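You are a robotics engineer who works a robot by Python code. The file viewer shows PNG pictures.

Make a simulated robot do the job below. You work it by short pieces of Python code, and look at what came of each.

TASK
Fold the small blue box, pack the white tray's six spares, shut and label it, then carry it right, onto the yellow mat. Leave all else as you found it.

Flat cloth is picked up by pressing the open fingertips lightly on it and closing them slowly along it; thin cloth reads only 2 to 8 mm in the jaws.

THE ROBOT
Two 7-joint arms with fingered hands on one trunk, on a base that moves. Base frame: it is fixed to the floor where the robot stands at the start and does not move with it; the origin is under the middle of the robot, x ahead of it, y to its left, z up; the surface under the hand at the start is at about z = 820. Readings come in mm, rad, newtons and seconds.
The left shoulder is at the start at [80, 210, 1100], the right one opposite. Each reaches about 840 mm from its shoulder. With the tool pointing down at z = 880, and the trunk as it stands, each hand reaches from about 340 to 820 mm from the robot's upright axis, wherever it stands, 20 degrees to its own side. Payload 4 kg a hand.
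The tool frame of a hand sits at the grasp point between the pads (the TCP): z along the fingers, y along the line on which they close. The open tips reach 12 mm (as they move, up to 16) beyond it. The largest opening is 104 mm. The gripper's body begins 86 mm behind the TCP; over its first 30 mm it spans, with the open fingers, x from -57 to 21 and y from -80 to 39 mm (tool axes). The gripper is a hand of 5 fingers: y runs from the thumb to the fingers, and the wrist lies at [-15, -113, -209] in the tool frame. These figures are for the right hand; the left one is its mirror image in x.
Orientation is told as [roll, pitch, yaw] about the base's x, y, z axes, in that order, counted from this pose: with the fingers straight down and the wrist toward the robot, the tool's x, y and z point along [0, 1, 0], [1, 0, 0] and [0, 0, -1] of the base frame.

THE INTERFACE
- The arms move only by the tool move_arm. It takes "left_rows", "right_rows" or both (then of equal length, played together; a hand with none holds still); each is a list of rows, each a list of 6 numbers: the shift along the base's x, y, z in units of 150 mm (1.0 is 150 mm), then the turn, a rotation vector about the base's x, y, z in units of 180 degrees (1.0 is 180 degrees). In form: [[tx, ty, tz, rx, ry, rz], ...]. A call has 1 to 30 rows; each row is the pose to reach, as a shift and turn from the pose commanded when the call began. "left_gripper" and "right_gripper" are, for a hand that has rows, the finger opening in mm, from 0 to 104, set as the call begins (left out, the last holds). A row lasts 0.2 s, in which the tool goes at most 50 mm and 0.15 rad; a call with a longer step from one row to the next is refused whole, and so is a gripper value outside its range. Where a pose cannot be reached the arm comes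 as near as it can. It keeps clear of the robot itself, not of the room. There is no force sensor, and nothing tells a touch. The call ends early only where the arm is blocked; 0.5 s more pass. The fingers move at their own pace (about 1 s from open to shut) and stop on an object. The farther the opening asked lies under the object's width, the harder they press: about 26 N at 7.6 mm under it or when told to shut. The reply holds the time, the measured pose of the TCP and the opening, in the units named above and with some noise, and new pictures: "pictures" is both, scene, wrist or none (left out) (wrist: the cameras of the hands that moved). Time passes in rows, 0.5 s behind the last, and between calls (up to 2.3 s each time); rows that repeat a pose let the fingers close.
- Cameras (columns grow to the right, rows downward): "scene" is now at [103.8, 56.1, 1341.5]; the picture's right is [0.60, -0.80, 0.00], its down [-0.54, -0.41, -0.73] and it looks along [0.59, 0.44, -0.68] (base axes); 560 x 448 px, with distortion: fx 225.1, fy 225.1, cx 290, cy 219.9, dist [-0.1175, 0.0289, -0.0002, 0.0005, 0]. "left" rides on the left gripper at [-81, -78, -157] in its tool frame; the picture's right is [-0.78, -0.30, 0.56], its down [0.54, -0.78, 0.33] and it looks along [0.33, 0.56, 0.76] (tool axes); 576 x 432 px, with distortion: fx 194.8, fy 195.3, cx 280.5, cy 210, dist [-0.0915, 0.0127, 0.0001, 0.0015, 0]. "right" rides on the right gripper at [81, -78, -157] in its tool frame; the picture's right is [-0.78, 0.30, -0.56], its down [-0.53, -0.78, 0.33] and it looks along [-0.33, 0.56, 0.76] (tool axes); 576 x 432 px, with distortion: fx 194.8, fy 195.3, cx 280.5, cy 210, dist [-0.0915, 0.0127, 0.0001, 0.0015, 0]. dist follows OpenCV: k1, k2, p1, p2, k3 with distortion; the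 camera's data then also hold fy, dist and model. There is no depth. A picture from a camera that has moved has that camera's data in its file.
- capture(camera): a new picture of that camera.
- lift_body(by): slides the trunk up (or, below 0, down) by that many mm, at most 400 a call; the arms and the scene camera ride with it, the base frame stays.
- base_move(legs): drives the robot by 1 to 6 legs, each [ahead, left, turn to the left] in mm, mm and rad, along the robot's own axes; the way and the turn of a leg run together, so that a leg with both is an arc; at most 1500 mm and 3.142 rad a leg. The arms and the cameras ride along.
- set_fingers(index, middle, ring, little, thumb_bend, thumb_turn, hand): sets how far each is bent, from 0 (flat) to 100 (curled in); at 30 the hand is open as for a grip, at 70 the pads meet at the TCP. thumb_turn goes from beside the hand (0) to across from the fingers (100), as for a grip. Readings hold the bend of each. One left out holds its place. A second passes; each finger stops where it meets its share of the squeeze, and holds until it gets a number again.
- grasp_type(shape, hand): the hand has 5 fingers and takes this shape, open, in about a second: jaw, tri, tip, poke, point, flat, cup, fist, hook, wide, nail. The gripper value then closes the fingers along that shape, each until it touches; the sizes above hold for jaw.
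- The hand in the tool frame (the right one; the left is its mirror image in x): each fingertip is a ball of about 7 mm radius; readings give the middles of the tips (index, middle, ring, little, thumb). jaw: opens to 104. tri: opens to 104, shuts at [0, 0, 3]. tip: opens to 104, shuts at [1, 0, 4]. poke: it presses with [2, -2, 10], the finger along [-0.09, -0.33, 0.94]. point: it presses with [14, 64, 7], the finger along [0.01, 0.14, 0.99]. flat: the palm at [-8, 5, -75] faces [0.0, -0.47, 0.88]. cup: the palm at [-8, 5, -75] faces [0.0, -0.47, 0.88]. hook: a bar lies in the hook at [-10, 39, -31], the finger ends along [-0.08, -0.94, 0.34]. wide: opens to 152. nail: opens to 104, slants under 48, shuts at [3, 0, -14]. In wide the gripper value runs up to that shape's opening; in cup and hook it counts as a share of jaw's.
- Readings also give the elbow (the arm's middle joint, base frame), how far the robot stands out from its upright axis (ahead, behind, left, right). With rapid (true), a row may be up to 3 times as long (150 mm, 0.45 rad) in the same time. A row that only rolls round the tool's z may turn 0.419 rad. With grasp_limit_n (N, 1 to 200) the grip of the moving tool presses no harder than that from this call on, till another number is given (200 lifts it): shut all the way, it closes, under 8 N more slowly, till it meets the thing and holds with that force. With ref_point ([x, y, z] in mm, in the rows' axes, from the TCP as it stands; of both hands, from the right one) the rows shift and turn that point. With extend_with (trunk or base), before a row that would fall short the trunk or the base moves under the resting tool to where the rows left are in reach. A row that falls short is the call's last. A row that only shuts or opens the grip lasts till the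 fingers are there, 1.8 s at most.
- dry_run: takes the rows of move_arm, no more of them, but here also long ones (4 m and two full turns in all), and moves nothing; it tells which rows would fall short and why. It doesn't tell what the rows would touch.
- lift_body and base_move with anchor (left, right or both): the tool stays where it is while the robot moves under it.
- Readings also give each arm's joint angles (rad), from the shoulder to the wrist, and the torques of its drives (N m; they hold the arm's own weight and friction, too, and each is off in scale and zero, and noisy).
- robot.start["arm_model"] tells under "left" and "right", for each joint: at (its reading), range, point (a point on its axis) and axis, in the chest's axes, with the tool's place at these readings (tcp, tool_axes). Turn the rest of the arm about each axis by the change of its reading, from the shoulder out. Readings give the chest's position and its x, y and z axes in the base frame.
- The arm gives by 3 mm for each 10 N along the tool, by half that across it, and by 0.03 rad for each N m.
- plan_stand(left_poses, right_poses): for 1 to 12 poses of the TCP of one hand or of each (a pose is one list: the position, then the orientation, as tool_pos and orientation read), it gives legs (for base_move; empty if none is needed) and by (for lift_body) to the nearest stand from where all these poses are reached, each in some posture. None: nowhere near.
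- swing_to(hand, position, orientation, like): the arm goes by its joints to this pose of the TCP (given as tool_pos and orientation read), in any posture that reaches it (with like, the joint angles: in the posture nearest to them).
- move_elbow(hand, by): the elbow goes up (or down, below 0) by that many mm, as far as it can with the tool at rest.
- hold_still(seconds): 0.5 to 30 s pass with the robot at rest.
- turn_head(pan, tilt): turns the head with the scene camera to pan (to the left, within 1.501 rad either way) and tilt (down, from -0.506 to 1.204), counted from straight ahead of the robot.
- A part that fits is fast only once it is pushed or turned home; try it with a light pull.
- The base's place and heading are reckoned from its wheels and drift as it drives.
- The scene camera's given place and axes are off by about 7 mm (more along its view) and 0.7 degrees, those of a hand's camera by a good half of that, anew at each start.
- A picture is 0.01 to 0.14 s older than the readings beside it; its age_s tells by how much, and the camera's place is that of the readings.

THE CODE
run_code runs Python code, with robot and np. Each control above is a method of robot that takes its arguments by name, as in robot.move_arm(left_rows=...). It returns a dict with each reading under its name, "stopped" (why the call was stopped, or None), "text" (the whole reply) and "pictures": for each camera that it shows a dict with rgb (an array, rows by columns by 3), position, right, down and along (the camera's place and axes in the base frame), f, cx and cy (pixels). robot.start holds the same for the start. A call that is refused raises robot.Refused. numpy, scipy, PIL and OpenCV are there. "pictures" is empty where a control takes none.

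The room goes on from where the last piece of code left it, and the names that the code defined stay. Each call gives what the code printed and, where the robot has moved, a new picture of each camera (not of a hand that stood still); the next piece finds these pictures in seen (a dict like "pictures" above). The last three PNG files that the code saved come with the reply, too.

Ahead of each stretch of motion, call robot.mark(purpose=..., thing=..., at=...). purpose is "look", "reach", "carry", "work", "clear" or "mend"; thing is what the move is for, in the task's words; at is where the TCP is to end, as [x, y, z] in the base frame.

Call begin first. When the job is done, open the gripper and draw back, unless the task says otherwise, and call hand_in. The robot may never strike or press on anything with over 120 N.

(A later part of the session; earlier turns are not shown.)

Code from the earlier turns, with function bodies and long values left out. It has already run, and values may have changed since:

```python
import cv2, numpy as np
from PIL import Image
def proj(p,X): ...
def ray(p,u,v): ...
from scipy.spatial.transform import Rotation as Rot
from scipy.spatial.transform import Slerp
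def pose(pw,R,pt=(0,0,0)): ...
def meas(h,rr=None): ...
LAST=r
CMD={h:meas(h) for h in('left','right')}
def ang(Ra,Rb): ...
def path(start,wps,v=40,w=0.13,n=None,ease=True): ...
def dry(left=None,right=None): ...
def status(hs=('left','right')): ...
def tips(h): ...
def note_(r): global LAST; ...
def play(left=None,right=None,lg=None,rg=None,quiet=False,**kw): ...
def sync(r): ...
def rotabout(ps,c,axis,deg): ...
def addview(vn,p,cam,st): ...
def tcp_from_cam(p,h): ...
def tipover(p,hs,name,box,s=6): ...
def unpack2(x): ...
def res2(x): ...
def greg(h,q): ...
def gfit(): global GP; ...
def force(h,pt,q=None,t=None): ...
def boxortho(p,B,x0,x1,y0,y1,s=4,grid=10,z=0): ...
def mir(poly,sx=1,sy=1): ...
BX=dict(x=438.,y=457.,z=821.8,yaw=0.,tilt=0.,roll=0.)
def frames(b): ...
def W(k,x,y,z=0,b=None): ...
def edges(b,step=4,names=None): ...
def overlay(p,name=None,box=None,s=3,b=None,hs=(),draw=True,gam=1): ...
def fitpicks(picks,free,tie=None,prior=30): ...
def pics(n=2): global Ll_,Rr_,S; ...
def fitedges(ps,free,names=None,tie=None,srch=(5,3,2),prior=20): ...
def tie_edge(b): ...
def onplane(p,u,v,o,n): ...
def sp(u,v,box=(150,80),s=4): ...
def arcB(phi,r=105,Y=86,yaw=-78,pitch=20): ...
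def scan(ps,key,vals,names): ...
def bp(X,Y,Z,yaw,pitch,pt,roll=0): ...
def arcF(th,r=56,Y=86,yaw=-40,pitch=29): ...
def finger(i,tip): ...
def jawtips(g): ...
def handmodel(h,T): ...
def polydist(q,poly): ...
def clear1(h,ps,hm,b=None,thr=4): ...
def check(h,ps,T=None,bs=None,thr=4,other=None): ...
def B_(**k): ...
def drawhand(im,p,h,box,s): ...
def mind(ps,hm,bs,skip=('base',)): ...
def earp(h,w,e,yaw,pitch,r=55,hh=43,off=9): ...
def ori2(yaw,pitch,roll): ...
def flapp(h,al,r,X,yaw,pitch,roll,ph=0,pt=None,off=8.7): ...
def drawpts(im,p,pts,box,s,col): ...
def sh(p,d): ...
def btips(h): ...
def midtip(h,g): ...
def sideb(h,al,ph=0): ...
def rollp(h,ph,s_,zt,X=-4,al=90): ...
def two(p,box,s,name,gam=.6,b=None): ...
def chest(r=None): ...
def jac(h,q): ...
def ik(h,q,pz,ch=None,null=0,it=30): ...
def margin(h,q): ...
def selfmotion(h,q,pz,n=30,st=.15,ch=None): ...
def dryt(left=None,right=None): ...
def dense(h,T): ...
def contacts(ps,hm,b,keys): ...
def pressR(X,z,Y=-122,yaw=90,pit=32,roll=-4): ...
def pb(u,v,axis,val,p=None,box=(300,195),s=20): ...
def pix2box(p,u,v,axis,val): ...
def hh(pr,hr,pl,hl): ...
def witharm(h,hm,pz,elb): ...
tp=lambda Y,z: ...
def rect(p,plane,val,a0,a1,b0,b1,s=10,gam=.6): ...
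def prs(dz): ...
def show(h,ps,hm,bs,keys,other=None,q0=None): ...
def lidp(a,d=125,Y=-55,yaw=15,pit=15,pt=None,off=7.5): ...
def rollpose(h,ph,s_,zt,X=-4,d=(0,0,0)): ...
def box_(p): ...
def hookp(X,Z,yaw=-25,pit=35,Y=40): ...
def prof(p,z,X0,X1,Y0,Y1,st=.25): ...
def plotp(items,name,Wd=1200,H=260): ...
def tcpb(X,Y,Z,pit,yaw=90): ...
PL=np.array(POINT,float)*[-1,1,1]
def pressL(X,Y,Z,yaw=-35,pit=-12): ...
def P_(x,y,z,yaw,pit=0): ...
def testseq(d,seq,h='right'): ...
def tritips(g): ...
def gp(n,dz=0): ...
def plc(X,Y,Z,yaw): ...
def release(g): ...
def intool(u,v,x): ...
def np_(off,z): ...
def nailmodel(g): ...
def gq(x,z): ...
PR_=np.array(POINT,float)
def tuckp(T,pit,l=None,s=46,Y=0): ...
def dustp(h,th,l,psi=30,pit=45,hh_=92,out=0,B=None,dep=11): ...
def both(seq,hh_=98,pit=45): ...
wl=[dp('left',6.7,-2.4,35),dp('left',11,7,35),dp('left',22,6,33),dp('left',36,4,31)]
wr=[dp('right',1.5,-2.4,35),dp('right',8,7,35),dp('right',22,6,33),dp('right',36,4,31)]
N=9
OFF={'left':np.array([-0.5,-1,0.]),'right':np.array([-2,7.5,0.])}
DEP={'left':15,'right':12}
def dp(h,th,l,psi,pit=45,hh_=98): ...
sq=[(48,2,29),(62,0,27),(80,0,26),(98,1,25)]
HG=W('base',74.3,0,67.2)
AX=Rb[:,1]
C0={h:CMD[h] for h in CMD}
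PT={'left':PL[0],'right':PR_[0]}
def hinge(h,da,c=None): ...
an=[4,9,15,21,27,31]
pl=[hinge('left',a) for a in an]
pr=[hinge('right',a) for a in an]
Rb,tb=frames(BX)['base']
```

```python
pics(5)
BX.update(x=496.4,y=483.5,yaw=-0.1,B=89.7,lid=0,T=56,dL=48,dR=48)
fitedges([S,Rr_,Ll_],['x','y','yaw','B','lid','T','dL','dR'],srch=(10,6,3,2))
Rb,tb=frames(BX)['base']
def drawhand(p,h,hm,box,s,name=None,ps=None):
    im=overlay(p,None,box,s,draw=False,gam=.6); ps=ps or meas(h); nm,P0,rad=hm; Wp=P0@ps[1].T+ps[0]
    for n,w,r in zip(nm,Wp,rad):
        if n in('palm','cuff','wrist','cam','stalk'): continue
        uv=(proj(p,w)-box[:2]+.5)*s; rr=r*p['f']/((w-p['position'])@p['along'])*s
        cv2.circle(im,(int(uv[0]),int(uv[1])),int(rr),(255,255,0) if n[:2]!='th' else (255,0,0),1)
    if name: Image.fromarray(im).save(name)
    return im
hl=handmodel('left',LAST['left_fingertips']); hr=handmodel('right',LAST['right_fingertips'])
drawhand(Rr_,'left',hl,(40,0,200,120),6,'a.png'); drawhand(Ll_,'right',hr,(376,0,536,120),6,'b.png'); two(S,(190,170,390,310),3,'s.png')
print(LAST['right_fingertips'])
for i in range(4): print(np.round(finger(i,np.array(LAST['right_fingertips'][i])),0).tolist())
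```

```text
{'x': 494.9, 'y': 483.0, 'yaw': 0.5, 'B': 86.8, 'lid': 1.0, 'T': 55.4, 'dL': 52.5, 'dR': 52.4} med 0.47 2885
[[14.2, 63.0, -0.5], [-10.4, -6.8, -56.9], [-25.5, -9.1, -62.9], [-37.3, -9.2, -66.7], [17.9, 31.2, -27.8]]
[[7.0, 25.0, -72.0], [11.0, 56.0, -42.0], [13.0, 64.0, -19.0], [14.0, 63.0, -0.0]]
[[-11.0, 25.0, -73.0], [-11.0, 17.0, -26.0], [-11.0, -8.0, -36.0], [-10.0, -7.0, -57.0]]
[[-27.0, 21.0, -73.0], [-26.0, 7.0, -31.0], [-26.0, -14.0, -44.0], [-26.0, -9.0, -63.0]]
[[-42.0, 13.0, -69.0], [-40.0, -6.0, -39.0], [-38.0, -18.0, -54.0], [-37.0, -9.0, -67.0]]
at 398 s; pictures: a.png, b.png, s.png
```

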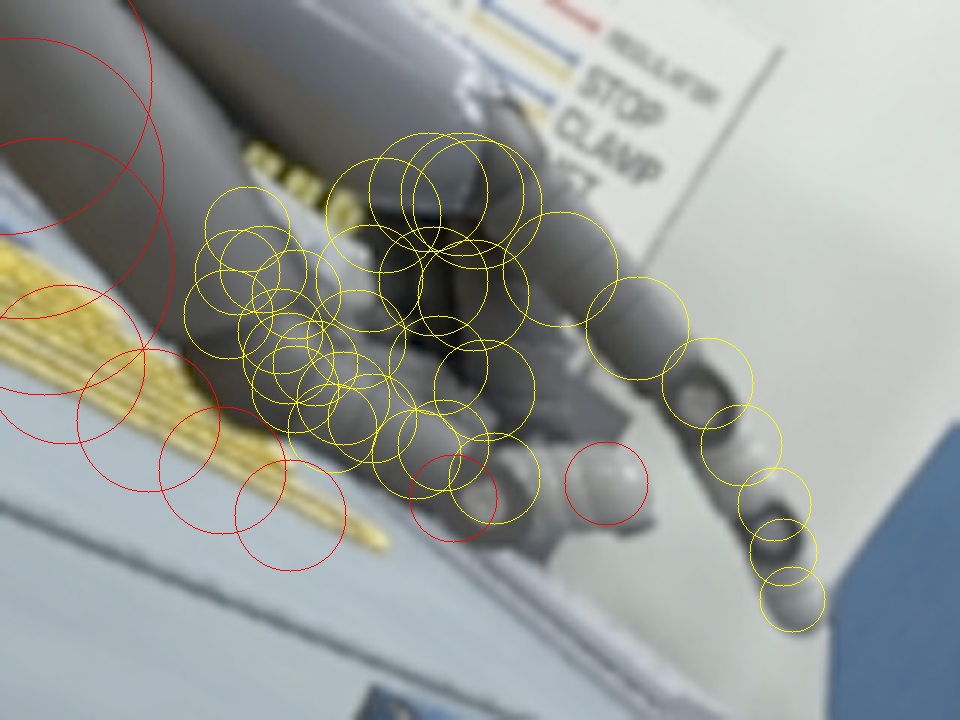

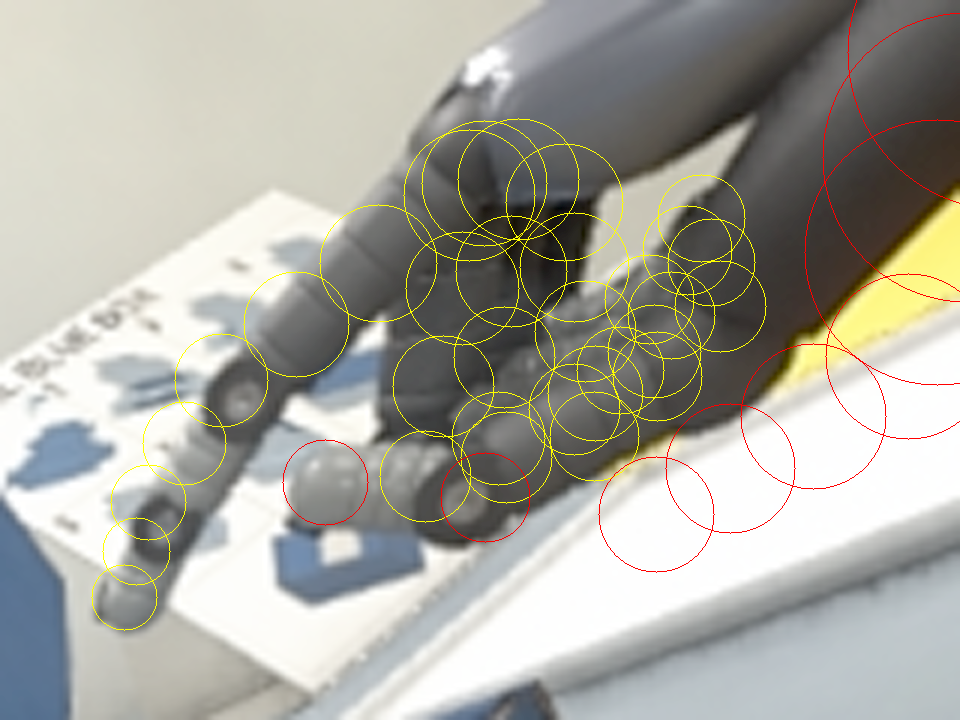

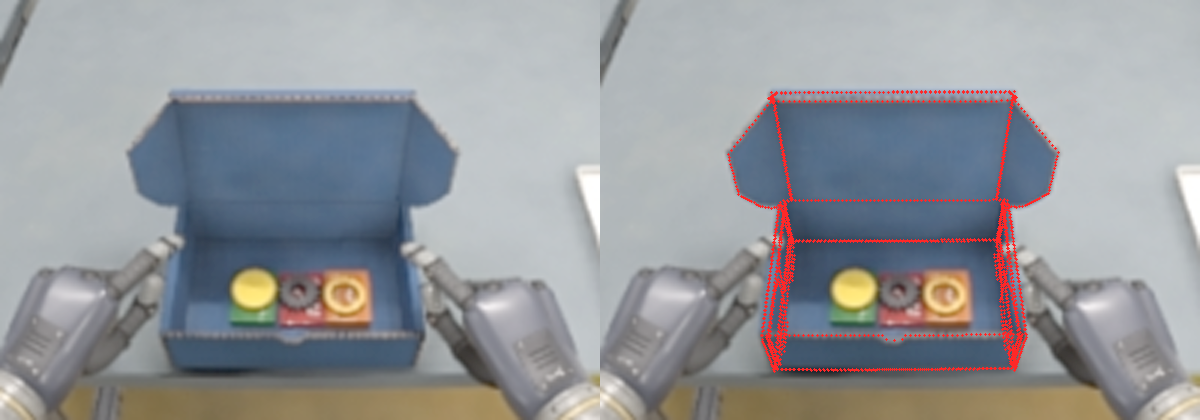

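```python
p0,R0=meas('right')
def intool2(cam,h,u,v,x):
    p0,R0=meas(h); d=R0.T@ray(cam,u,v); o=R0.T@(cam['position']-p0); return (o+(x-o[0])/d[0]*d).round(0)
print('IP',intool2(Ll_,'right',376+465/6,498/6,25),'MCP',intool2(Ll_,'right',376+700/6,365/6,22),'base',intool2(Ll_,'right',376+900/6,80/6,12))
def pointmodel(h):
    T=np.array([[14,63,-.5],[-10.4,-6.8,-57],[-25,-9,-62.5],[-37.5,-9.2,-66.7],[17.9,31.2,-27.5]])
    nm,P0,rad=handmodel('right',T); k=[i for i,n in enumerate(nm) if not n.startswith('th')]
    ex=[('thTIP',[17.9,31.2,-27.5],7.5),('thD',[18,21,-34],8),('thIP',[18,11,-41],9),('thP',[17,0,-52],10),('thM',[16,-11,-63],12),('thenar',[10,-24,-82],17),('thenar',[5,-32,-98],18)]
    P1=np.vstack([P0[k],[e[1] for e in ex]])*([1,1,1] if h=='right' else [-1,1,1])
    return [nm[i] for i in k]+[e[0] for e in ex],P1,np.r_[rad[k],[e[2] for e in ex]]
HM={h:pointmodel(h) for h in('left','right')}
def hs(h,l,out=0,back=0,al=-6,ka=.3,hh_=118,Yt=90.3,B=90):
    s=1 if h=='left' else -1; a=np.radians(al)
    y=np.array([np.cos(a),-s*np.sin(a),0]); z=np.array([-np.sin(a),-s*np.cos(a),0]); R=np.array([np.cross(y,z),y,z]).T
    R=Rb@Rot.from_rotvec([0,-np.radians(ka*l),0]).as_matrix()@R
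    return pose(W('lid',142.5+hh_,s*(Yt+out),-9.5-back,B_(lid=l,B=B)),R,PT[h])
for l,th in((0,96),(15,96),(30,96),(42,94),(50,94)):
    p=hs('right',l); print(l,{k:v for k,v in contacts(p,HM['right'],B_(lid=l,B=90,dR=th),['lid','dR','oR','sR','T']).items()})
for o,bk,th in((70,10,52),(45,12,52),(35,12,52),(25,9,66),(15,6,80),(7,3,89)):
    print(o,contacts(hs('right',-2,o,bk),HM['right'],B_(lid=-2,B=90,dR=th),['lid','dR']))
```

```text
IP [ 25.   7. -29.] MCP [ 22. -17. -51.] base [ 12. -22. -83.]
0 {'lid': ('idxD', -0.6, [82.0, -100.0, 185.0]), 'dR': ('idxM', -0.2, [81.0, -109.0, 184.0]), 'oR': ('litP', 55.2, [10.0, -121.0, 132.0]), 'sR': ('litP', 55.2, [10.0, -121.0, 132.0]), 'T': ('idxTIP', 20.2, [82.0, -91.0, 186.0])}
15 {'lid': ('idxD', -0.6, [51.0, -100.0, 183.0]), 'dR': ('idxM', -0.3, [50.0, -109.0, 182.0]), 'oR': ('litP', 47.9, [-16.0, -121.0, 125.0]), 'sR': ('litP', 47.9, [-16.0, -121.0, 125.0]), 'T': ('idxTIP', 20.2, [52.0, -91.0, 184.0])}
30 {'lid': ('idxD', -0.6, [22.0, -100.0, 173.0]), 'dR': ('idxM', -0.4, [21.0, -109.0, 172.0]), 'oR': ('litP', 33.0, [-41.0, -121.0, 110.0]), 'sR': ('litP', 33.0, [-41.0, -121.0, 110.0]), 'T': ('thTIP', 17.3, [-12.0, -114.0, 173.0])}
42 {'lid': ('idxD', -0.6, [1.0, -100.0, 160.0]), 'dR': ('idxM', -0.4, [0.0, -109.0, 159.0]), 'oR': ('litP', 16.3, [-58.0, -121.0, 93.0]), 'sR': ('litP', 16.3, [-58.0, -121.0, 93.0]), 'T': ('thTIP', 13.1, [-33.0, -114.0, 157.0])}
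50 {'lid': ('idxD', -0.5, [-12.0, -100.0, 149.0]), 'dR': ('idxM', -0.4, [-12.0, -109.0, 148.0]), 'oR': ('litP', 3.5, [-67.0, -121.0, 79.0]), 'sR': ('litP', 3.5, [-67.0, -121.0, 79.0]), 'T': ('thTIP', 10.6, [-45.0, -114.0, 145.0])}
70 {'lid': ('idxTIP', 50.9, [97.0, -161.0, 185.0]), 'dR': ('midP', 33.8, [48.0, -181.0, 161.0])}
45 {'lid': ('idxTIP', 29.0, [99.0, -136.0, 185.0]), 'dR': ('midM', 10.5, [37.0, -160.0, 161.0])}
35 {'lid': ('idxTIP', 21.2, [99.0, -126.0, 185.0]), 'dR': ('midM', 1.4, [37.0, -150.0, 161.0])}
25 {'lid': ('idxTIP', 12.4, [96.0, -116.0, 185.0]), 'dR': ('midM', 5.2, [34.0, -140.0, 161.0])}
15 {'lid': ('idxTIP', 6.2, [93.0, -106.0, 185.0]), 'dR': ('midP', 5.6, [44.0, -126.0, 161.0])}
7 {'lid': ('idxD', 2.7, [89.0, -107.0, 184.0]), 'dR': ('idxD', 2.7, [89.0, -107.0, 184.0])}
at 398 s; pictures: none, as the robot has not moved
```

```python
def pointmodel(h):
    T=np.array([[14,63,-.5],[-10.4,-6.8,-57],[-25,-9,-62.5],[-37.5,-9.2,-66.7],[17.9,31.2,-27.5]])
    nm,P0,rad=handmodel('right',T); k=[i for i,n in enumerate(nm) if not n.startswith('th')]
    ex=[('thTIP',[17.9,31.2,-27.5],7.5),('thD',[17.5,19,-29],8),('thIP',[17,7,-31],9),('thP',[16,-5,-42],10),('thM',[15,-17,-54],12),('thenar',[10,-23,-76],17),('thenar',[5,-30,-95],18)]
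    P1=np.vstack([P0[k],[e[1] for e in ex]])*([1,1,1] if h=='right' else [-1,1,1])
    return [nm[i] for i in k]+[e[0] for e in ex],P1,np.r_[rad[k],[e[2] for e in ex]]
HM={h:pointmodel(h) for h in('left','right')}
def theta(p,l,h='right',B=90):
    nm,P0,rad=HM[h]; k=[i for i,n in enumerate(nm) if not n.startswith('idx')]; hm=([nm[i] for i in k],P0[k],rad[k]); n='dR' if h=='right' else 'dL'
    for th in np.arange(130,40,-1.):
        o=contacts(p,hm,B_(lid=l,B=B,**{n:th}),[n])[n]
        if o[1]<=0: return th,o
for al in (-6,-12):
  print('al',al)
  for o,bk in((35,12),(25,9),(15,6),(7,3),(0,0),(-3,0),(-6,0)):
    p=hs('right',-2,o,bk,al=al); print(o,theta(p,-2),contacts(p,HM['right'],B_(lid=-2,B=90),['lid'])['lid'])
  for l in(15,30,45): print(' l',l,theta(hs('right',l,al=al),l))
```

```text
al -6
35 (np.float64(50.0), ('midM', -0.7, [37.0, -150.0, 161.0])) ('idxTIP', 21.2, [99.0, -126.0, 185.0])
25 (np.float64(60.0), ('midM', -0.6, [34.0, -140.0, 161.0])) ('idxTIP', 12.4, [96.0, -116.0, 185.0])
15 (np.float64(71.0), ('midM', -0.6, [31.0, -130.0, 161.0])) ('idxTIP', 6.2, [93.0, -106.0, 185.0])
7 (np.float64(84.0), ('midP', -0.1, [41.0, -118.0, 161.0])) ('idxD', 2.7, [89.0, -107.0, 184.0])
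0 (np.float64(94.0), ('midP', -0.4, [38.0, -111.0, 161.0])) ('idxD', -0.5, [86.0, -100.0, 185.0])
-3 (np.float64(99.0), ('midP', 0.0, [38.0, -108.0, 161.0])) ('idxM', -1.5, [85.0, -106.0, 184.0])
-6 (np.float64(103.0), ('midP', -0.2, [38.0, -105.0, 161.0])) ('idxM', -1.8, [85.0, -103.0, 184.0])
 l 15 (np.float64(94.0), ('midP', -0.1, [5.0, -111.0, 155.0]))
 l 30 (np.float64(94.0), ('midP', 0.0, [-22.0, -111.0, 142.0]))
 l 45 (np.float64(94.0), ('midP', 0.0, [-45.0, -111.0, 122.0]))
al -12
35 (np.float64(57.0), ('midM', -0.2, [34.0, -143.0, 161.0])) ('idxTIP', 21.1, [99.0, -126.0, 185.0])
25 (np.float64(67.0), ('midM', -0.8, [31.0, -133.0, 161.0])) ('idxTIP', 12.4, [96.0, -116.0, 185.0])
15 (np.float64(79.0), ('midP', -0.6, [42.0, -121.0, 161.0])) ('idxTIP', 6.2, [93.0, -106.0, 185.0])
7 (np.float64(92.0), ('midP', -0.1, [39.0, -113.0, 161.0])) ('idxD', 1.7, [88.0, -107.0, 184.0])
0 (np.float64(101.0), ('midP', -0.5, [36.0, -106.0, 161.0])) ('idxM', -1.9, [83.0, -109.0, 184.0])
-3 (np.float64(105.0), ('midP', -0.5, [36.0, -103.0, 161.0])) ('idxM', -3.5, [83.0, -106.0, 184.0])
-6 (np.float64(109.0), ('midP', -0.5, [36.0, -100.0, 161.0])) ('idxM', -3.7, [83.0, -103.0, 184.0])
 l 15 (np.float64(100.0), ('midP', -0.5, [3.0, -106.0, 155.0]))
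 l 30 (np.float64(100.0), ('midP', -0.2, [-24.0, -106.0, 142.0]))
 l 45 (np.float64(100.0), ('midP', 0.0, [-47.0, -106.0, 121.0]))
at 398 s; pictures: none, as the robot has not moved
```

```python
AL=-11
def chk(h,ps,bs=None,thr=4):
    for i,p in enumerate(ps):
        o=clear1(h,p,HM[h],bs[i] if bs else None,thr)
        if o: print(h[0],i,o)
def mid_(a,b,t,d=(0,0,0)): return (a[0]*(1-t)+b[0]*t+np.array(d,float),Slerp([0,1],Rot.from_matrix([a[1],b[1]]))(t).as_matrix())
TR={};SW={};LW={}
for h,s in(('left',1),('right',-1)):
    A=hs(h,-2,62,8,al=AL); A2=hs(h,-2,42,11,al=AL)
    TR[h]=path(CMD[h],[mid_(CMD[h],A,.3,(-12,s*16,6)),mid_(CMD[h],A,.7,(-8,s*16,0)),A,A2],n=14)
    SW[h]=path(A2,[hs(h,-2,o,bk,al=AL) for o,bk in((30,11),(20,8),(10,4),(1,0))],n=5)
    LW[h]=[hs(h,l,1,0,al=AL) for l in(3,10,18,26,34,41,46)]
    print(h,len(TR[h]),round(np.degrees(ang(CMD[h][1],A[1])))); chk(h,TR[h])
print(dryt(left=TR['left']+SW['left']+LW['left'],right=TR['right']+SW['right']+LW['right']))
for h in TR:
    q=np.array(LAST[h+'_joint angles'])
    for i,p in enumerate(TR[h]+SW[h]+LW[h]):
        q,e=ik(h,q,p)
        if i in(6,13,18,25): print(h,q.round(2),margin(h,q).min().round(2))
```

```text
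left 14 91
l 13 {'dL': ('thIP', 1.6)}
right 14 91
r 6 {'dR': ('idxTIP', 2.5)}
r 13 {'dR': ('thIP', 1.6)}
every row is in reach
left [ 1.39 -0.2  -0.74  1.94  1.25 -1.35 -0.48] 0.47
left [ 1.27  0.06 -0.95  1.73  1.5  -1.06  0.24] 0.6
left [ 1.25 -0.08 -0.97  1.8   1.38 -1.04  0.23] 0.62
left [ 1.27 -0.45 -0.58  1.75  1.53 -1.48 -0.38] 0.53
right [-0.15 -0.22  0.53  1.98 -1.77  1.02  2.75] 0.25
right [-0.2   0.03  0.53  1.74 -1.71  1.09  3.38] -0.38
right [-0.28 -0.05  0.45  1.81 -1.72  0.92  3.4 ] -0.4
right [-0.21 -0.36  0.31  1.76 -1.1   0.91  2.63] 0.38
at 398 s; pictures: scene
```

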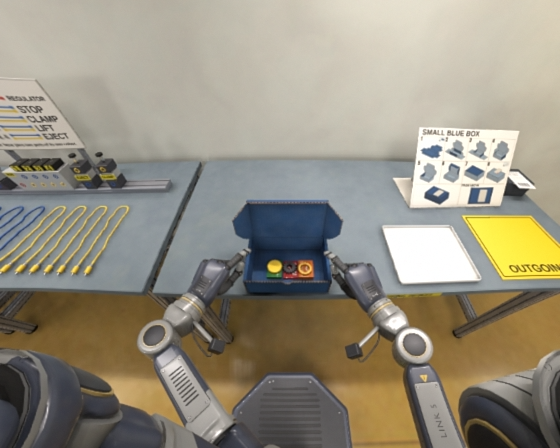

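```python
for h,s in(('left',1),('right',-1)):
    A=hs(h,-2,68,8,al=AL); A2=hs(h,-2,46,11,al=AL)
    TR[h]=path(CMD[h],[mid_(CMD[h],A,.3,(-16,s*22,6)),mid_(CMD[h],A,.7,(-10,s*20,0)),A,A2],n=14)
    chk(h,TR[h],thr=5)
print(dryt(left=TR['left'],right=TR['right']))
robot.mark(purpose='mend',thing='dust flaps of the box lid',at=hs('right',-2,1,0,al=AL)[0].round().tolist())
play(left=TR['left'],right=TR['right'])
pics(4)
fitedges([S,Rr_,Ll_],['x','y','yaw','B','lid','T','dL','dR'],srch=(6,3,2))
Rb,tb=frames(BX)['base']
overlay(Rr_,'r.png',None,2,gam=.7); overlay(Ll_,'l.png',None,2,gam=.7); two(S,(170,150,410,310),3,'s.png')
print(btips('right')[0],btips('left')[0],box_(A2[0]+A2[1]@PT['right']))
```

```text
every row is in reach
left tcp [529.  606.  993.9] err [-0.6 -1.4  0.4] rot [ 0.   0.3 -0.2] gap 0.1 q [1.206, 0.044, -0.864, 1.756, 1.477, -1.082, 0.257] elb [99.8, 692.4, 900.0]
right tcp [532.3 357.5 994.6] err [ 0.6 -1.8  1.1] rot [ 0.2  0.3 -0.1] gap 0.1 q [-1.628, -0.852, 1.227, 1.754, -0.419, 0.332, 2.773] elb [109.9, 34.2, 1010.2]
{'x': 496.7, 'y': 484.0, 'yaw': 0.4, 'B': 88.9, 'lid': -1.4, 'T': 54.3, 'dL': 54.0, 'dR': 54.3} med 0.4 2878
[  96.7 -139.4  185.9] [ 94.1 133.9 185. ] [  96.4 -137.1  184.4]
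at 403 s; pictures: scene, right, left, r.png, l.png, s.png
```

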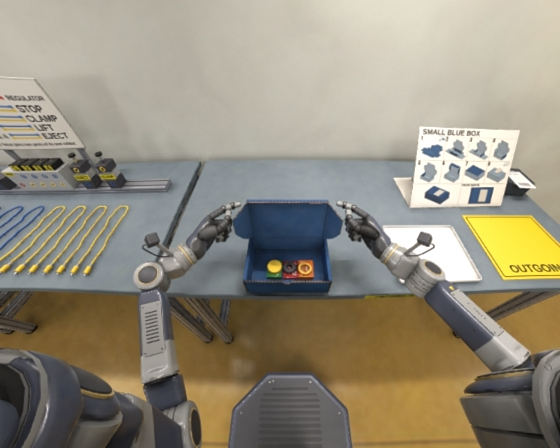

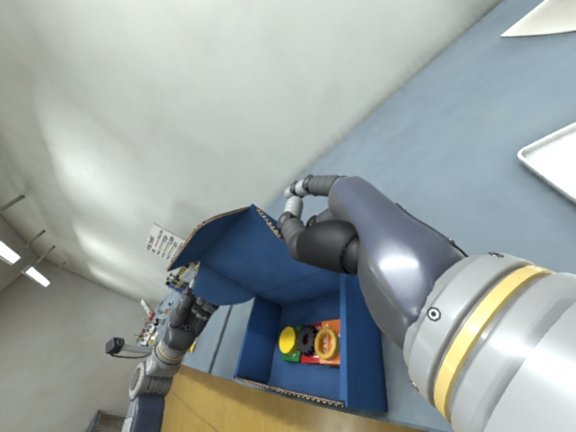

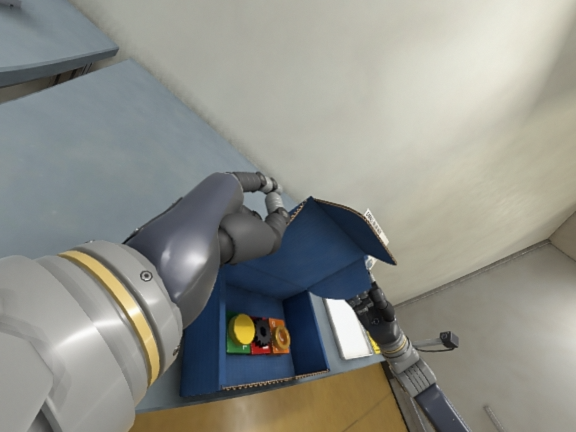

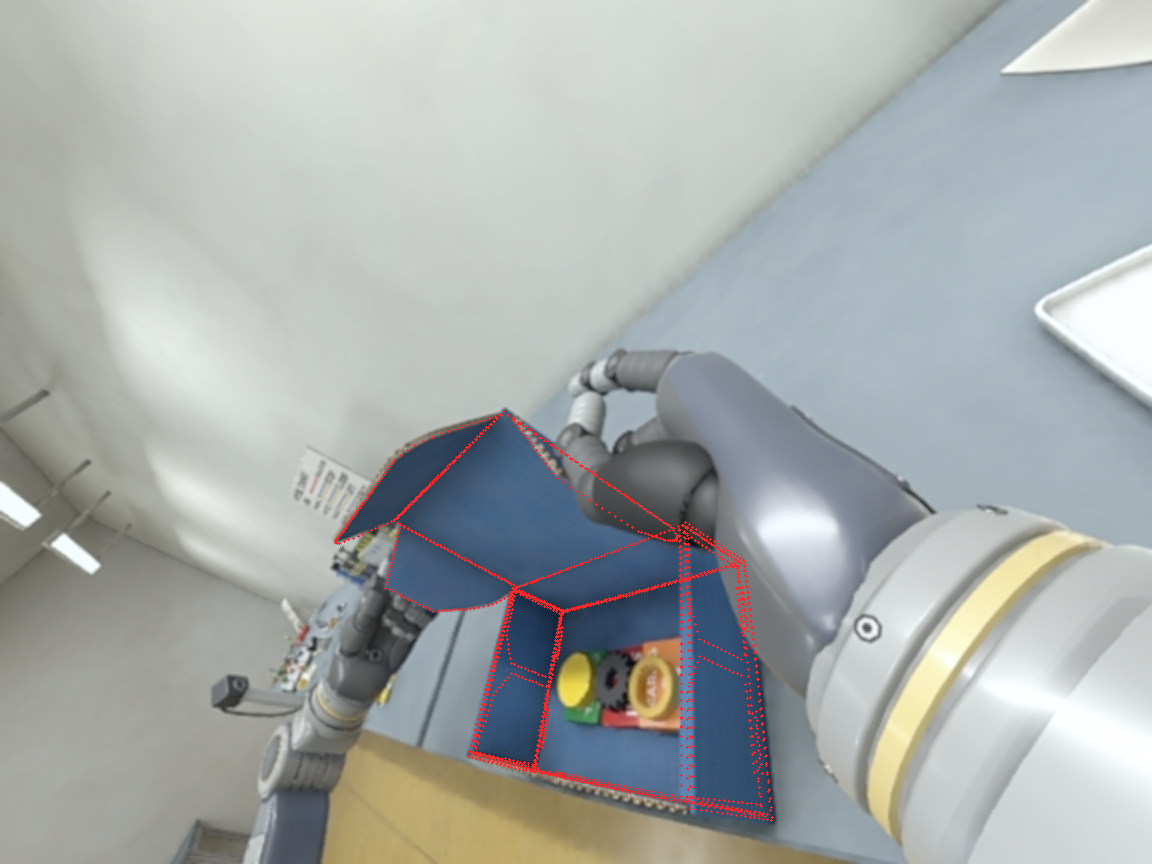

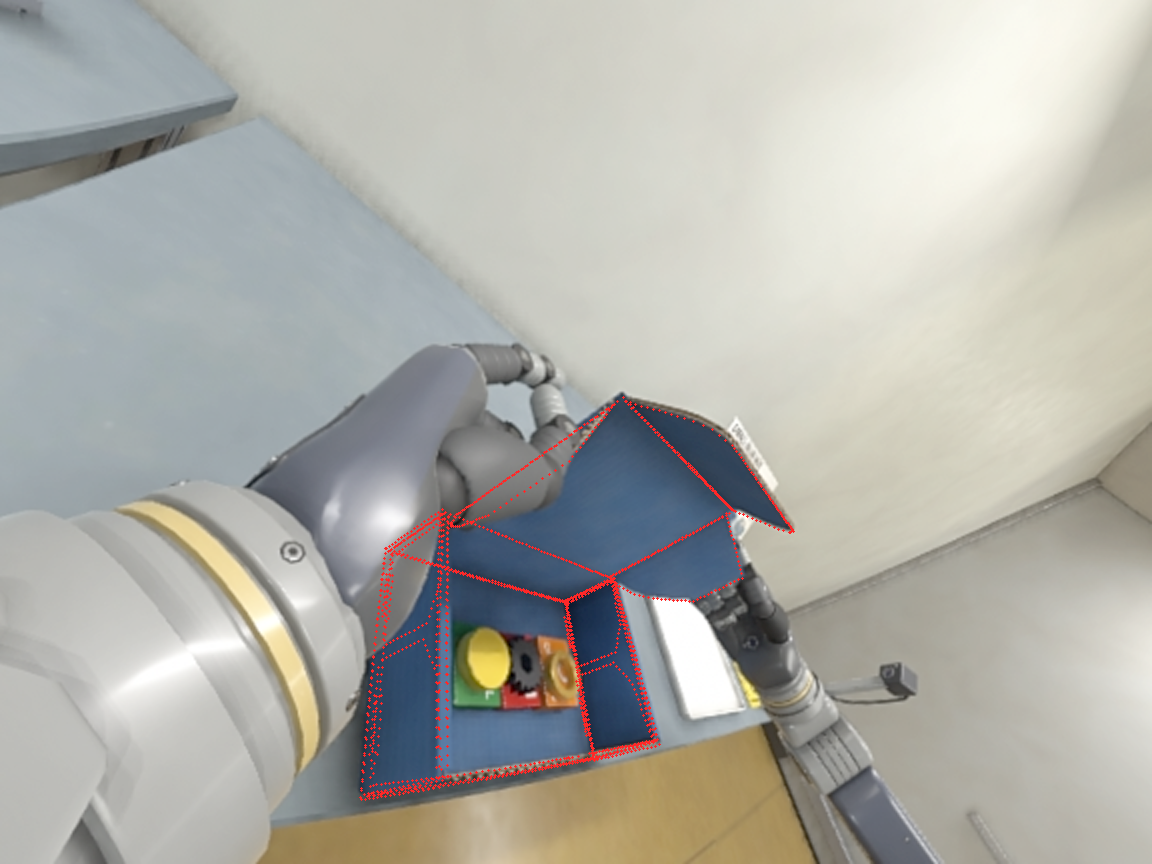

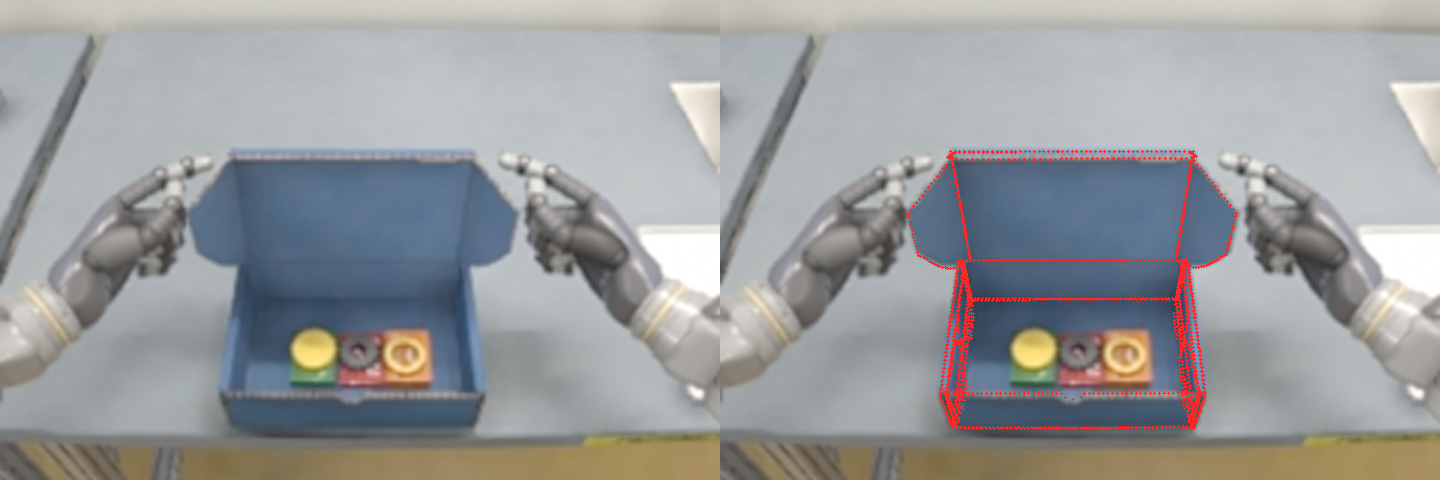

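```python
OFF={'left':np.array([0,0.5,0.]),'right':np.array([0,3,0.])}
for h in SW:
    SW[h]=[sh(p,OFF[h]) for p in path(sh(CMD[h],-OFF[h]),[hs(h,-2,o,bk,al=AL) for o,bk in((32,11),(20,8),(10,4),(1,0))],n=6)]
    LW[h]=[sh(hs(h,l,1,0,al=AL),OFF[h]) for l in(3,10,18,26,34,41,46)]
print(dryt(left=SW['left']+LW['left'],right=SW['right']+LW['right']))
robot.mark(purpose='work',thing='dust flaps of the box lid',at=SW['right'][-1][0].round().tolist())
play(left=SW['left'],right=SW['right'])
pics(4); BX.update(dL=97,dR=97)
fitedges([S,Rr_,Ll_],['x','y','yaw','B','lid','T','dL','dR'],srch=(8,5,3,2))
Rb,tb=frames(BX)['base']
overlay(Rr_,'r.png',(120,130,420,430),3,gam=.7); overlay(Ll_,'l.png',(156,130,456,430),3,gam=.7); two(S,(210,170,370,310),4,'s.png')
print(btips('right')[0],btips('left')[0],force('right',PR_[0]),force('left',PL[0]))
```

```text
every row is in reach
left tcp [522.7 562.8 994. ] err [ 1.9 -0.9  0.1] rot [-0.   0.3  0.3] gap 0.1 q [1.157, -0.066, -0.892, 1.82, 1.375, -1.019, 0.26] elb [87.3, 665.0, 901.0]
right tcp [522.4 407.3 995.5] err [ 0.5 -0.9  1.6] rot [ 0.1  0.3 -0.4] gap 0.1 q [-1.679, -0.787, 1.171, 1.829, -0.405, 0.175, 2.691] elb [124.5, 47.5, 995.6]
{'x': 498.9, 'y': 484.4, 'yaw': 0.5, 'B': 93.0, 'lid': -4.1, 'T': 56.3, 'dL': 102.5, 'dR': 101.1} med 0.48 2591
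[ 85.4 -90.9 187.2] [ 88.2  92.1 184.6] (array([ 0.2, -3.1,  0.2]), array([-0.19, -0.02,  0.09, -0.85,  0.46,  0.27,  0.48])) (array([1.2, 2.7, 1.3]), array([-0.2 , -0.87,  0.55, -1.25,  0.4 , -0.04,  0.73]))
at 405 s; pictures: scene, right, left, r.png, l.png, s.png
```

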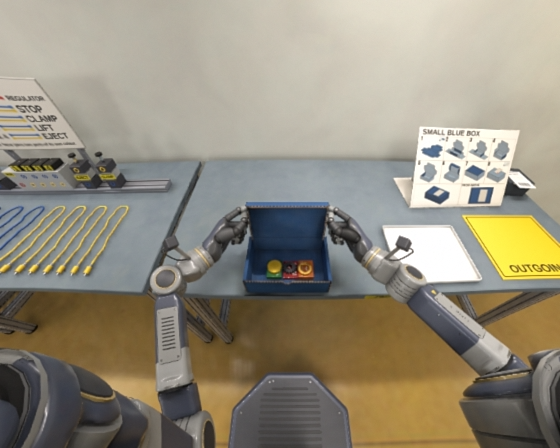

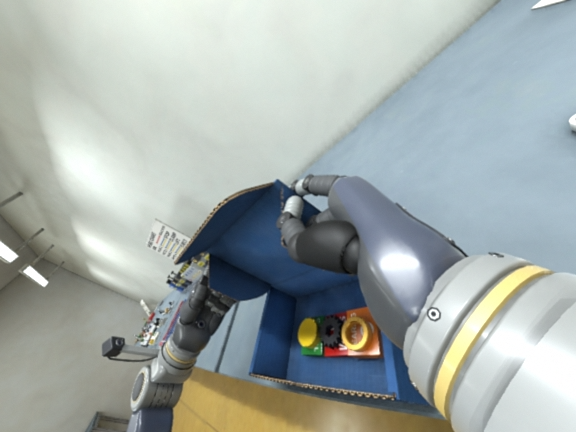

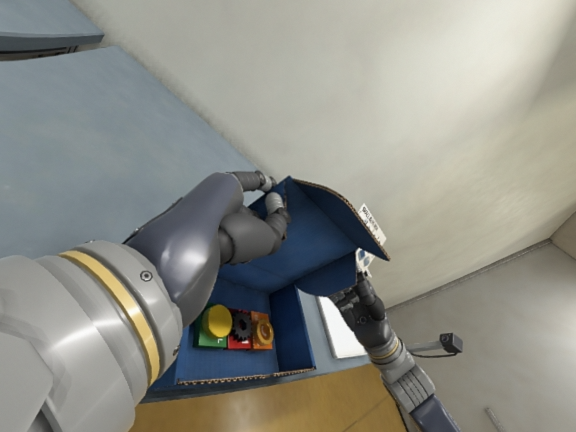

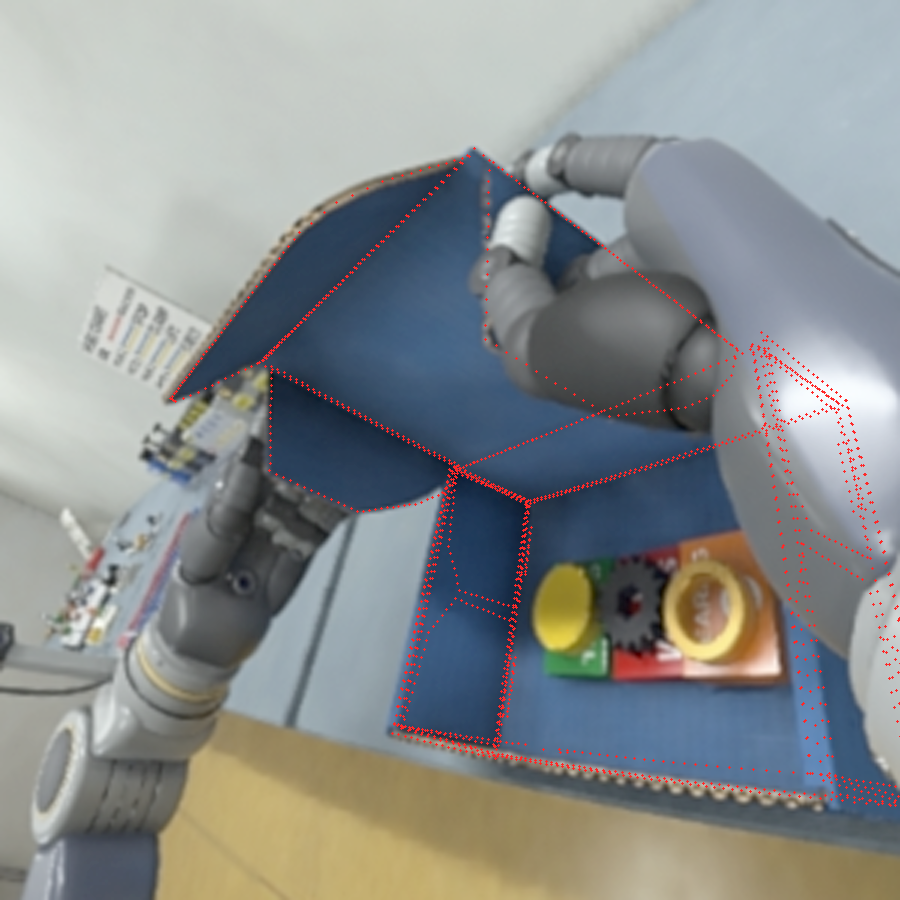

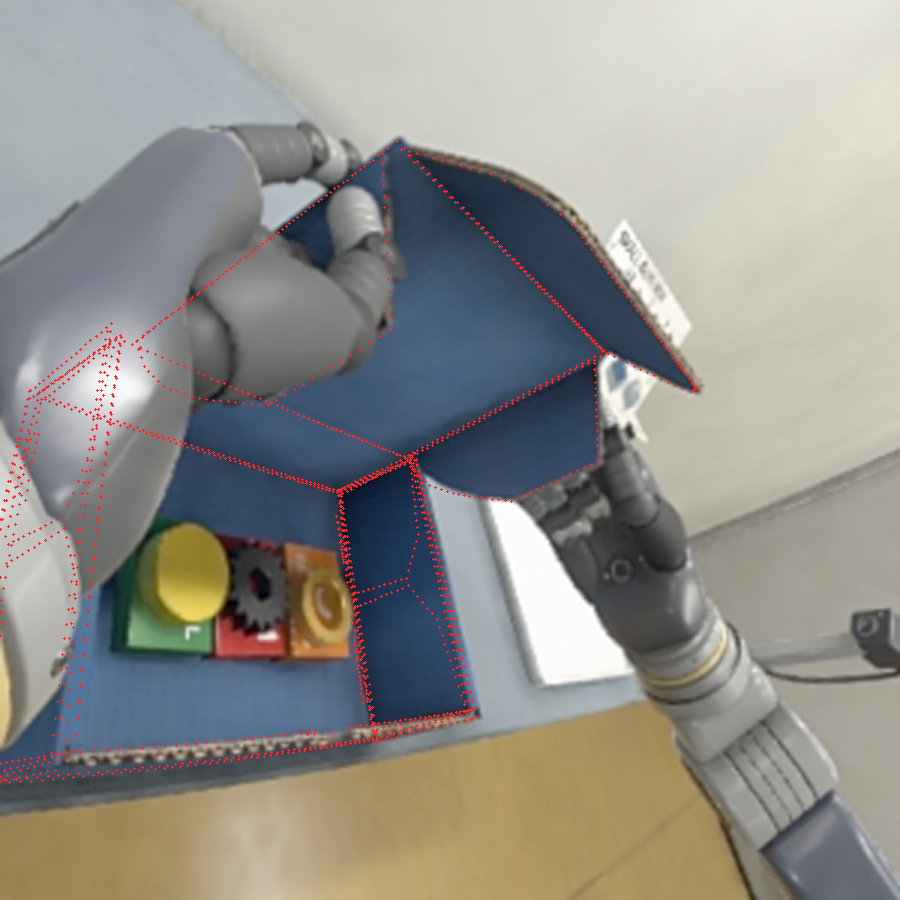

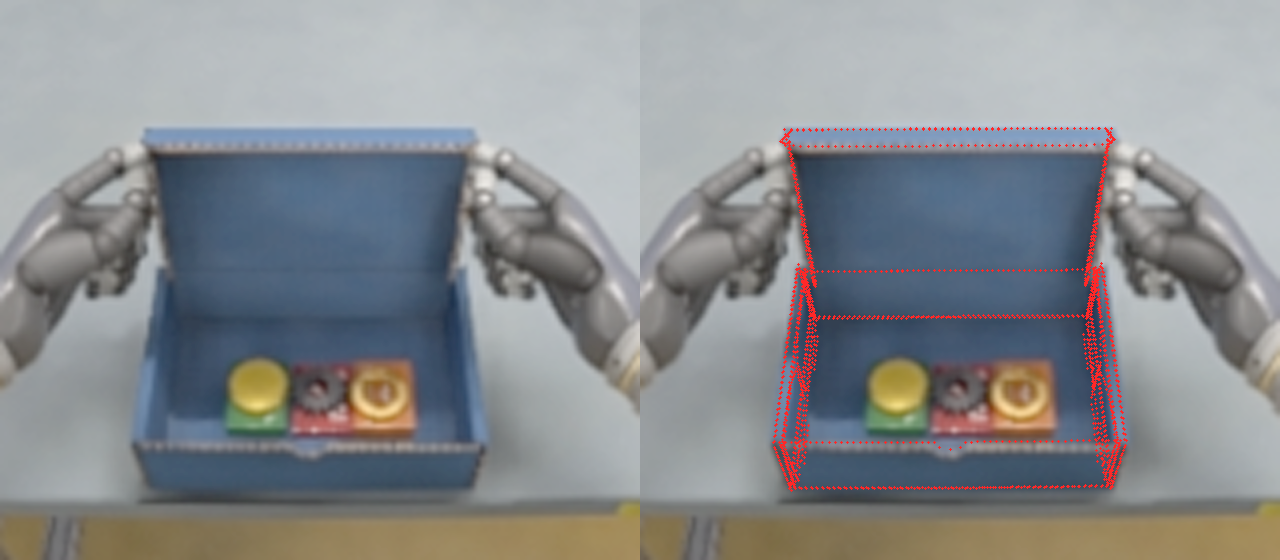

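```python
robot.mark(purpose='work',thing='box lid',at=LW['right'][-1][0].round().tolist())
play(left=LW['left'],right=LW['right'])
pics(4); BX.update(x=496.5,B=90,lid=45,dL=100,dR=100)
fitedges([S,Rr_,Ll_],['x','y','yaw','F','lid','T','dL','dR'],srch=(8,5,3,2))
Rb,tb=frames(BX)['base']
overlay(Rr_,'r.png',(120,130,420,430),3,gam=.7); overlay(Ll_,'l.png',(156,130,456,430),3,gam=.7); two(S,(210,170,370,310),4,'s.png')
print(btips('right')[0],btips('left')[0],force('right',PR_[0]),force('left',PL[0]))
```

```text
left tcp [434.5 562.1 951.7] err [ 0.1 -1.   2.4] rot [-0.   0.2  0.7] gap 0.1 q [1.216, -0.45, -0.552, 1.773, 1.545, -1.44, -0.372] elb [53.7, 554.4, 938.4]
right tcp [436.3 403.4 950.9] err [ 0.9 -4.2  1.6] rot [ 0.3  0.  -0.6] gap 96.2 q [-1.002, -0.581, 0.686, 1.768, -0.433, 0.616, 2.194] elb [14.4, 122.8, 957.1]
{'x': 488.9, 'y': 483.6, 'yaw': 0.8, 'F': 91.2, 'lid': 42.1, 'T': 60.8, 'dL': 82.4, 'dR': -286.2} med 0.52 2014
[  3.  -92.6 156. ] [  3.   91.3 157.1] (array([ 2.5, -3.6,  2.5]), array([ 0.25,  0.45, -1.14, -0.89,  0.31,  0.14,  0.42])) (array([0.2, 5.5, 1.7]), array([-0.58, -1.1 ,  0.47, -1.19,  0.25,  0.01,  0.66]))
at 407 s; pictures: scene, right, left, r.png, l.png, s.png
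```

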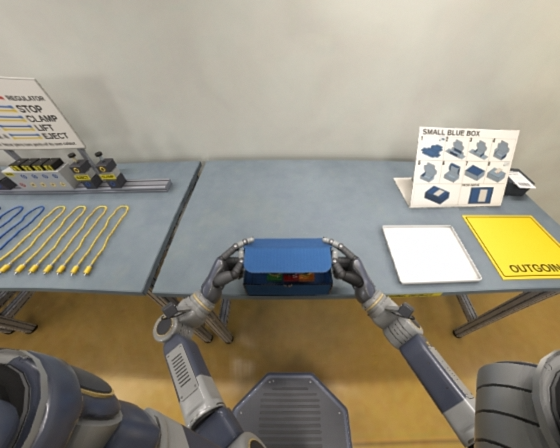

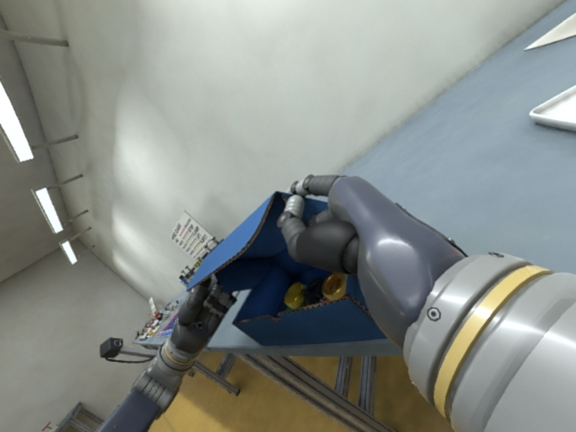

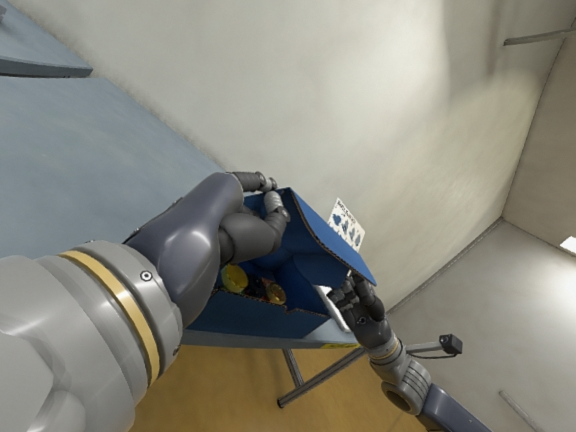

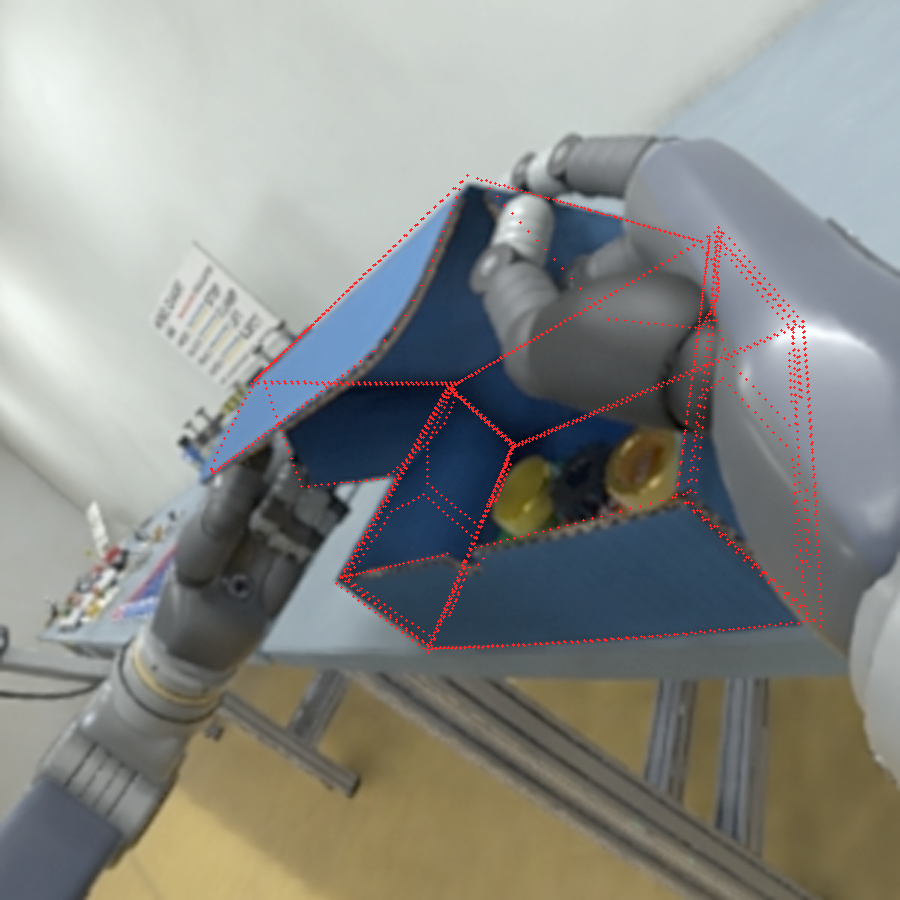

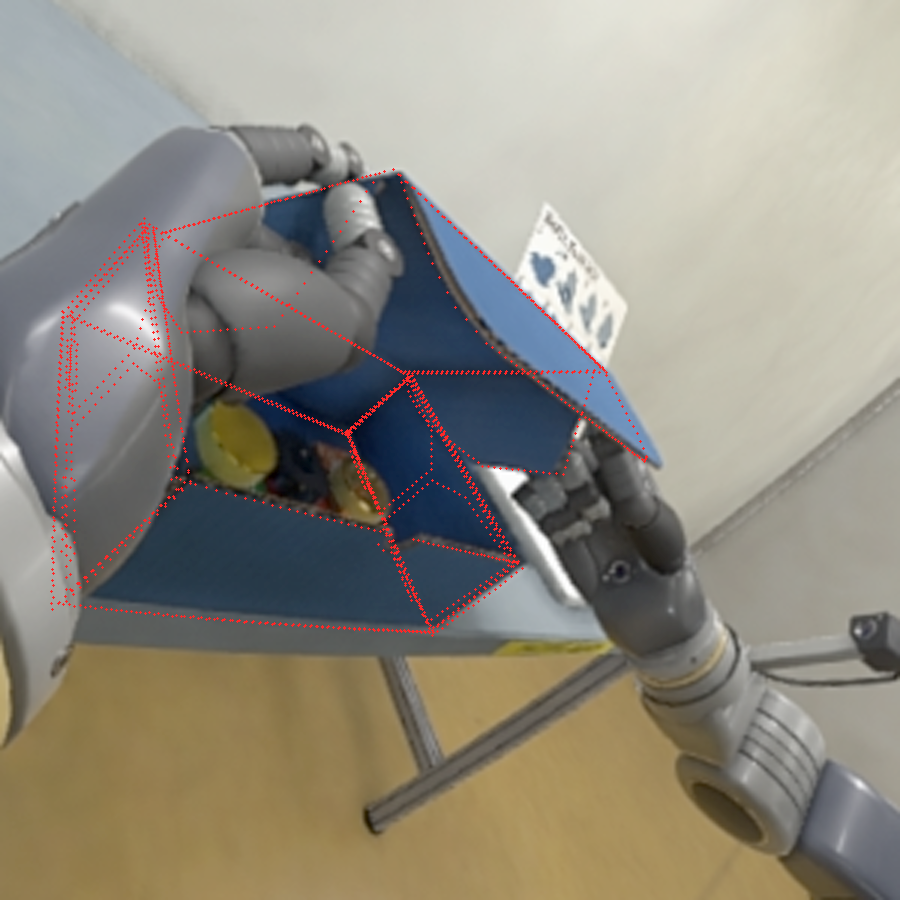

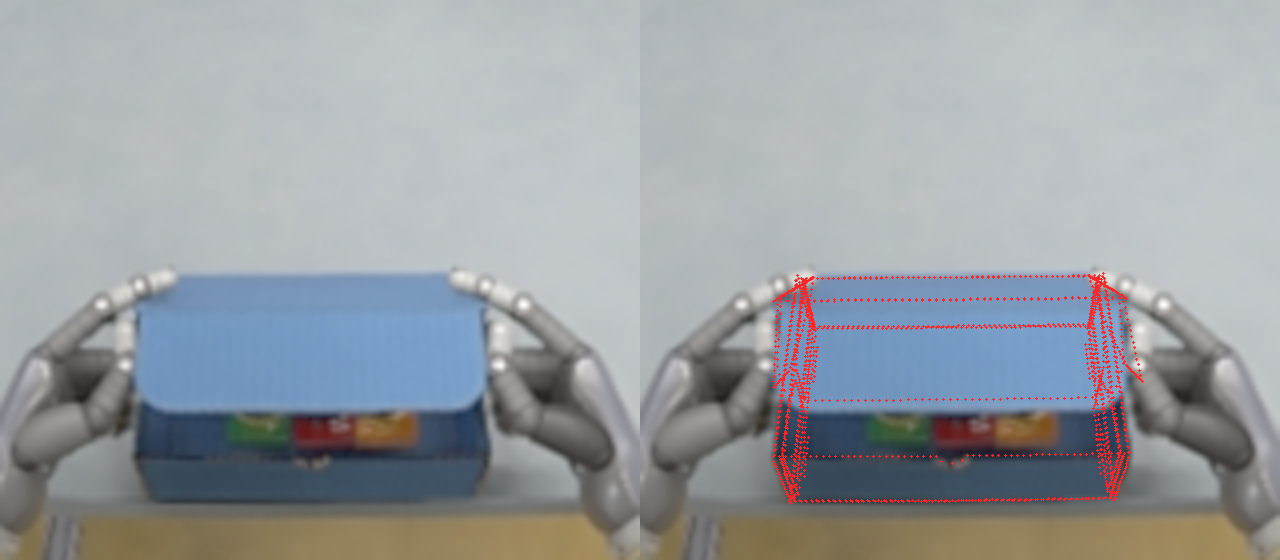

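```python
pics(10); BX.update(dL=95,dR=95,lid=45,T=57)
fitedges([S,Rr_,Ll_],['x','y','yaw','tilt','F','B','lid','T'],names=['base','F','B','lid','T','oL','oR','sL','sR'],srch=(5,3,2))
Rb,tb=frames(BX)['base']
a=overlay(Rr_,None,(195,230,315,350),5,gam=.4,draw=False); b=overlay(Rr_,None,(195,230,315,350),5,gam=.4)
Image.fromarray(np.hstack([a,b])).save('r.png')
a=overlay(Ll_,None,(260,225,380,345),5,gam=.4,draw=False); b=overlay(Ll_,None,(260,225,380,345),5,gam=.4)
Image.fromarray(np.hstack([a,b])).save('l.png')
two(S,(225,220,355,305),5,'s.png',gam=.5)
```

```text
{'x': 488.3, 'y': 482.6, 'yaw': 0.5, 'tilt': -0.8, 'F': 90.1, 'B': 88.9, 'lid': 44.0, 'T': 60.3} med 0.5 1433
at 407 s; pictures: r.png, l.png, s.png
```

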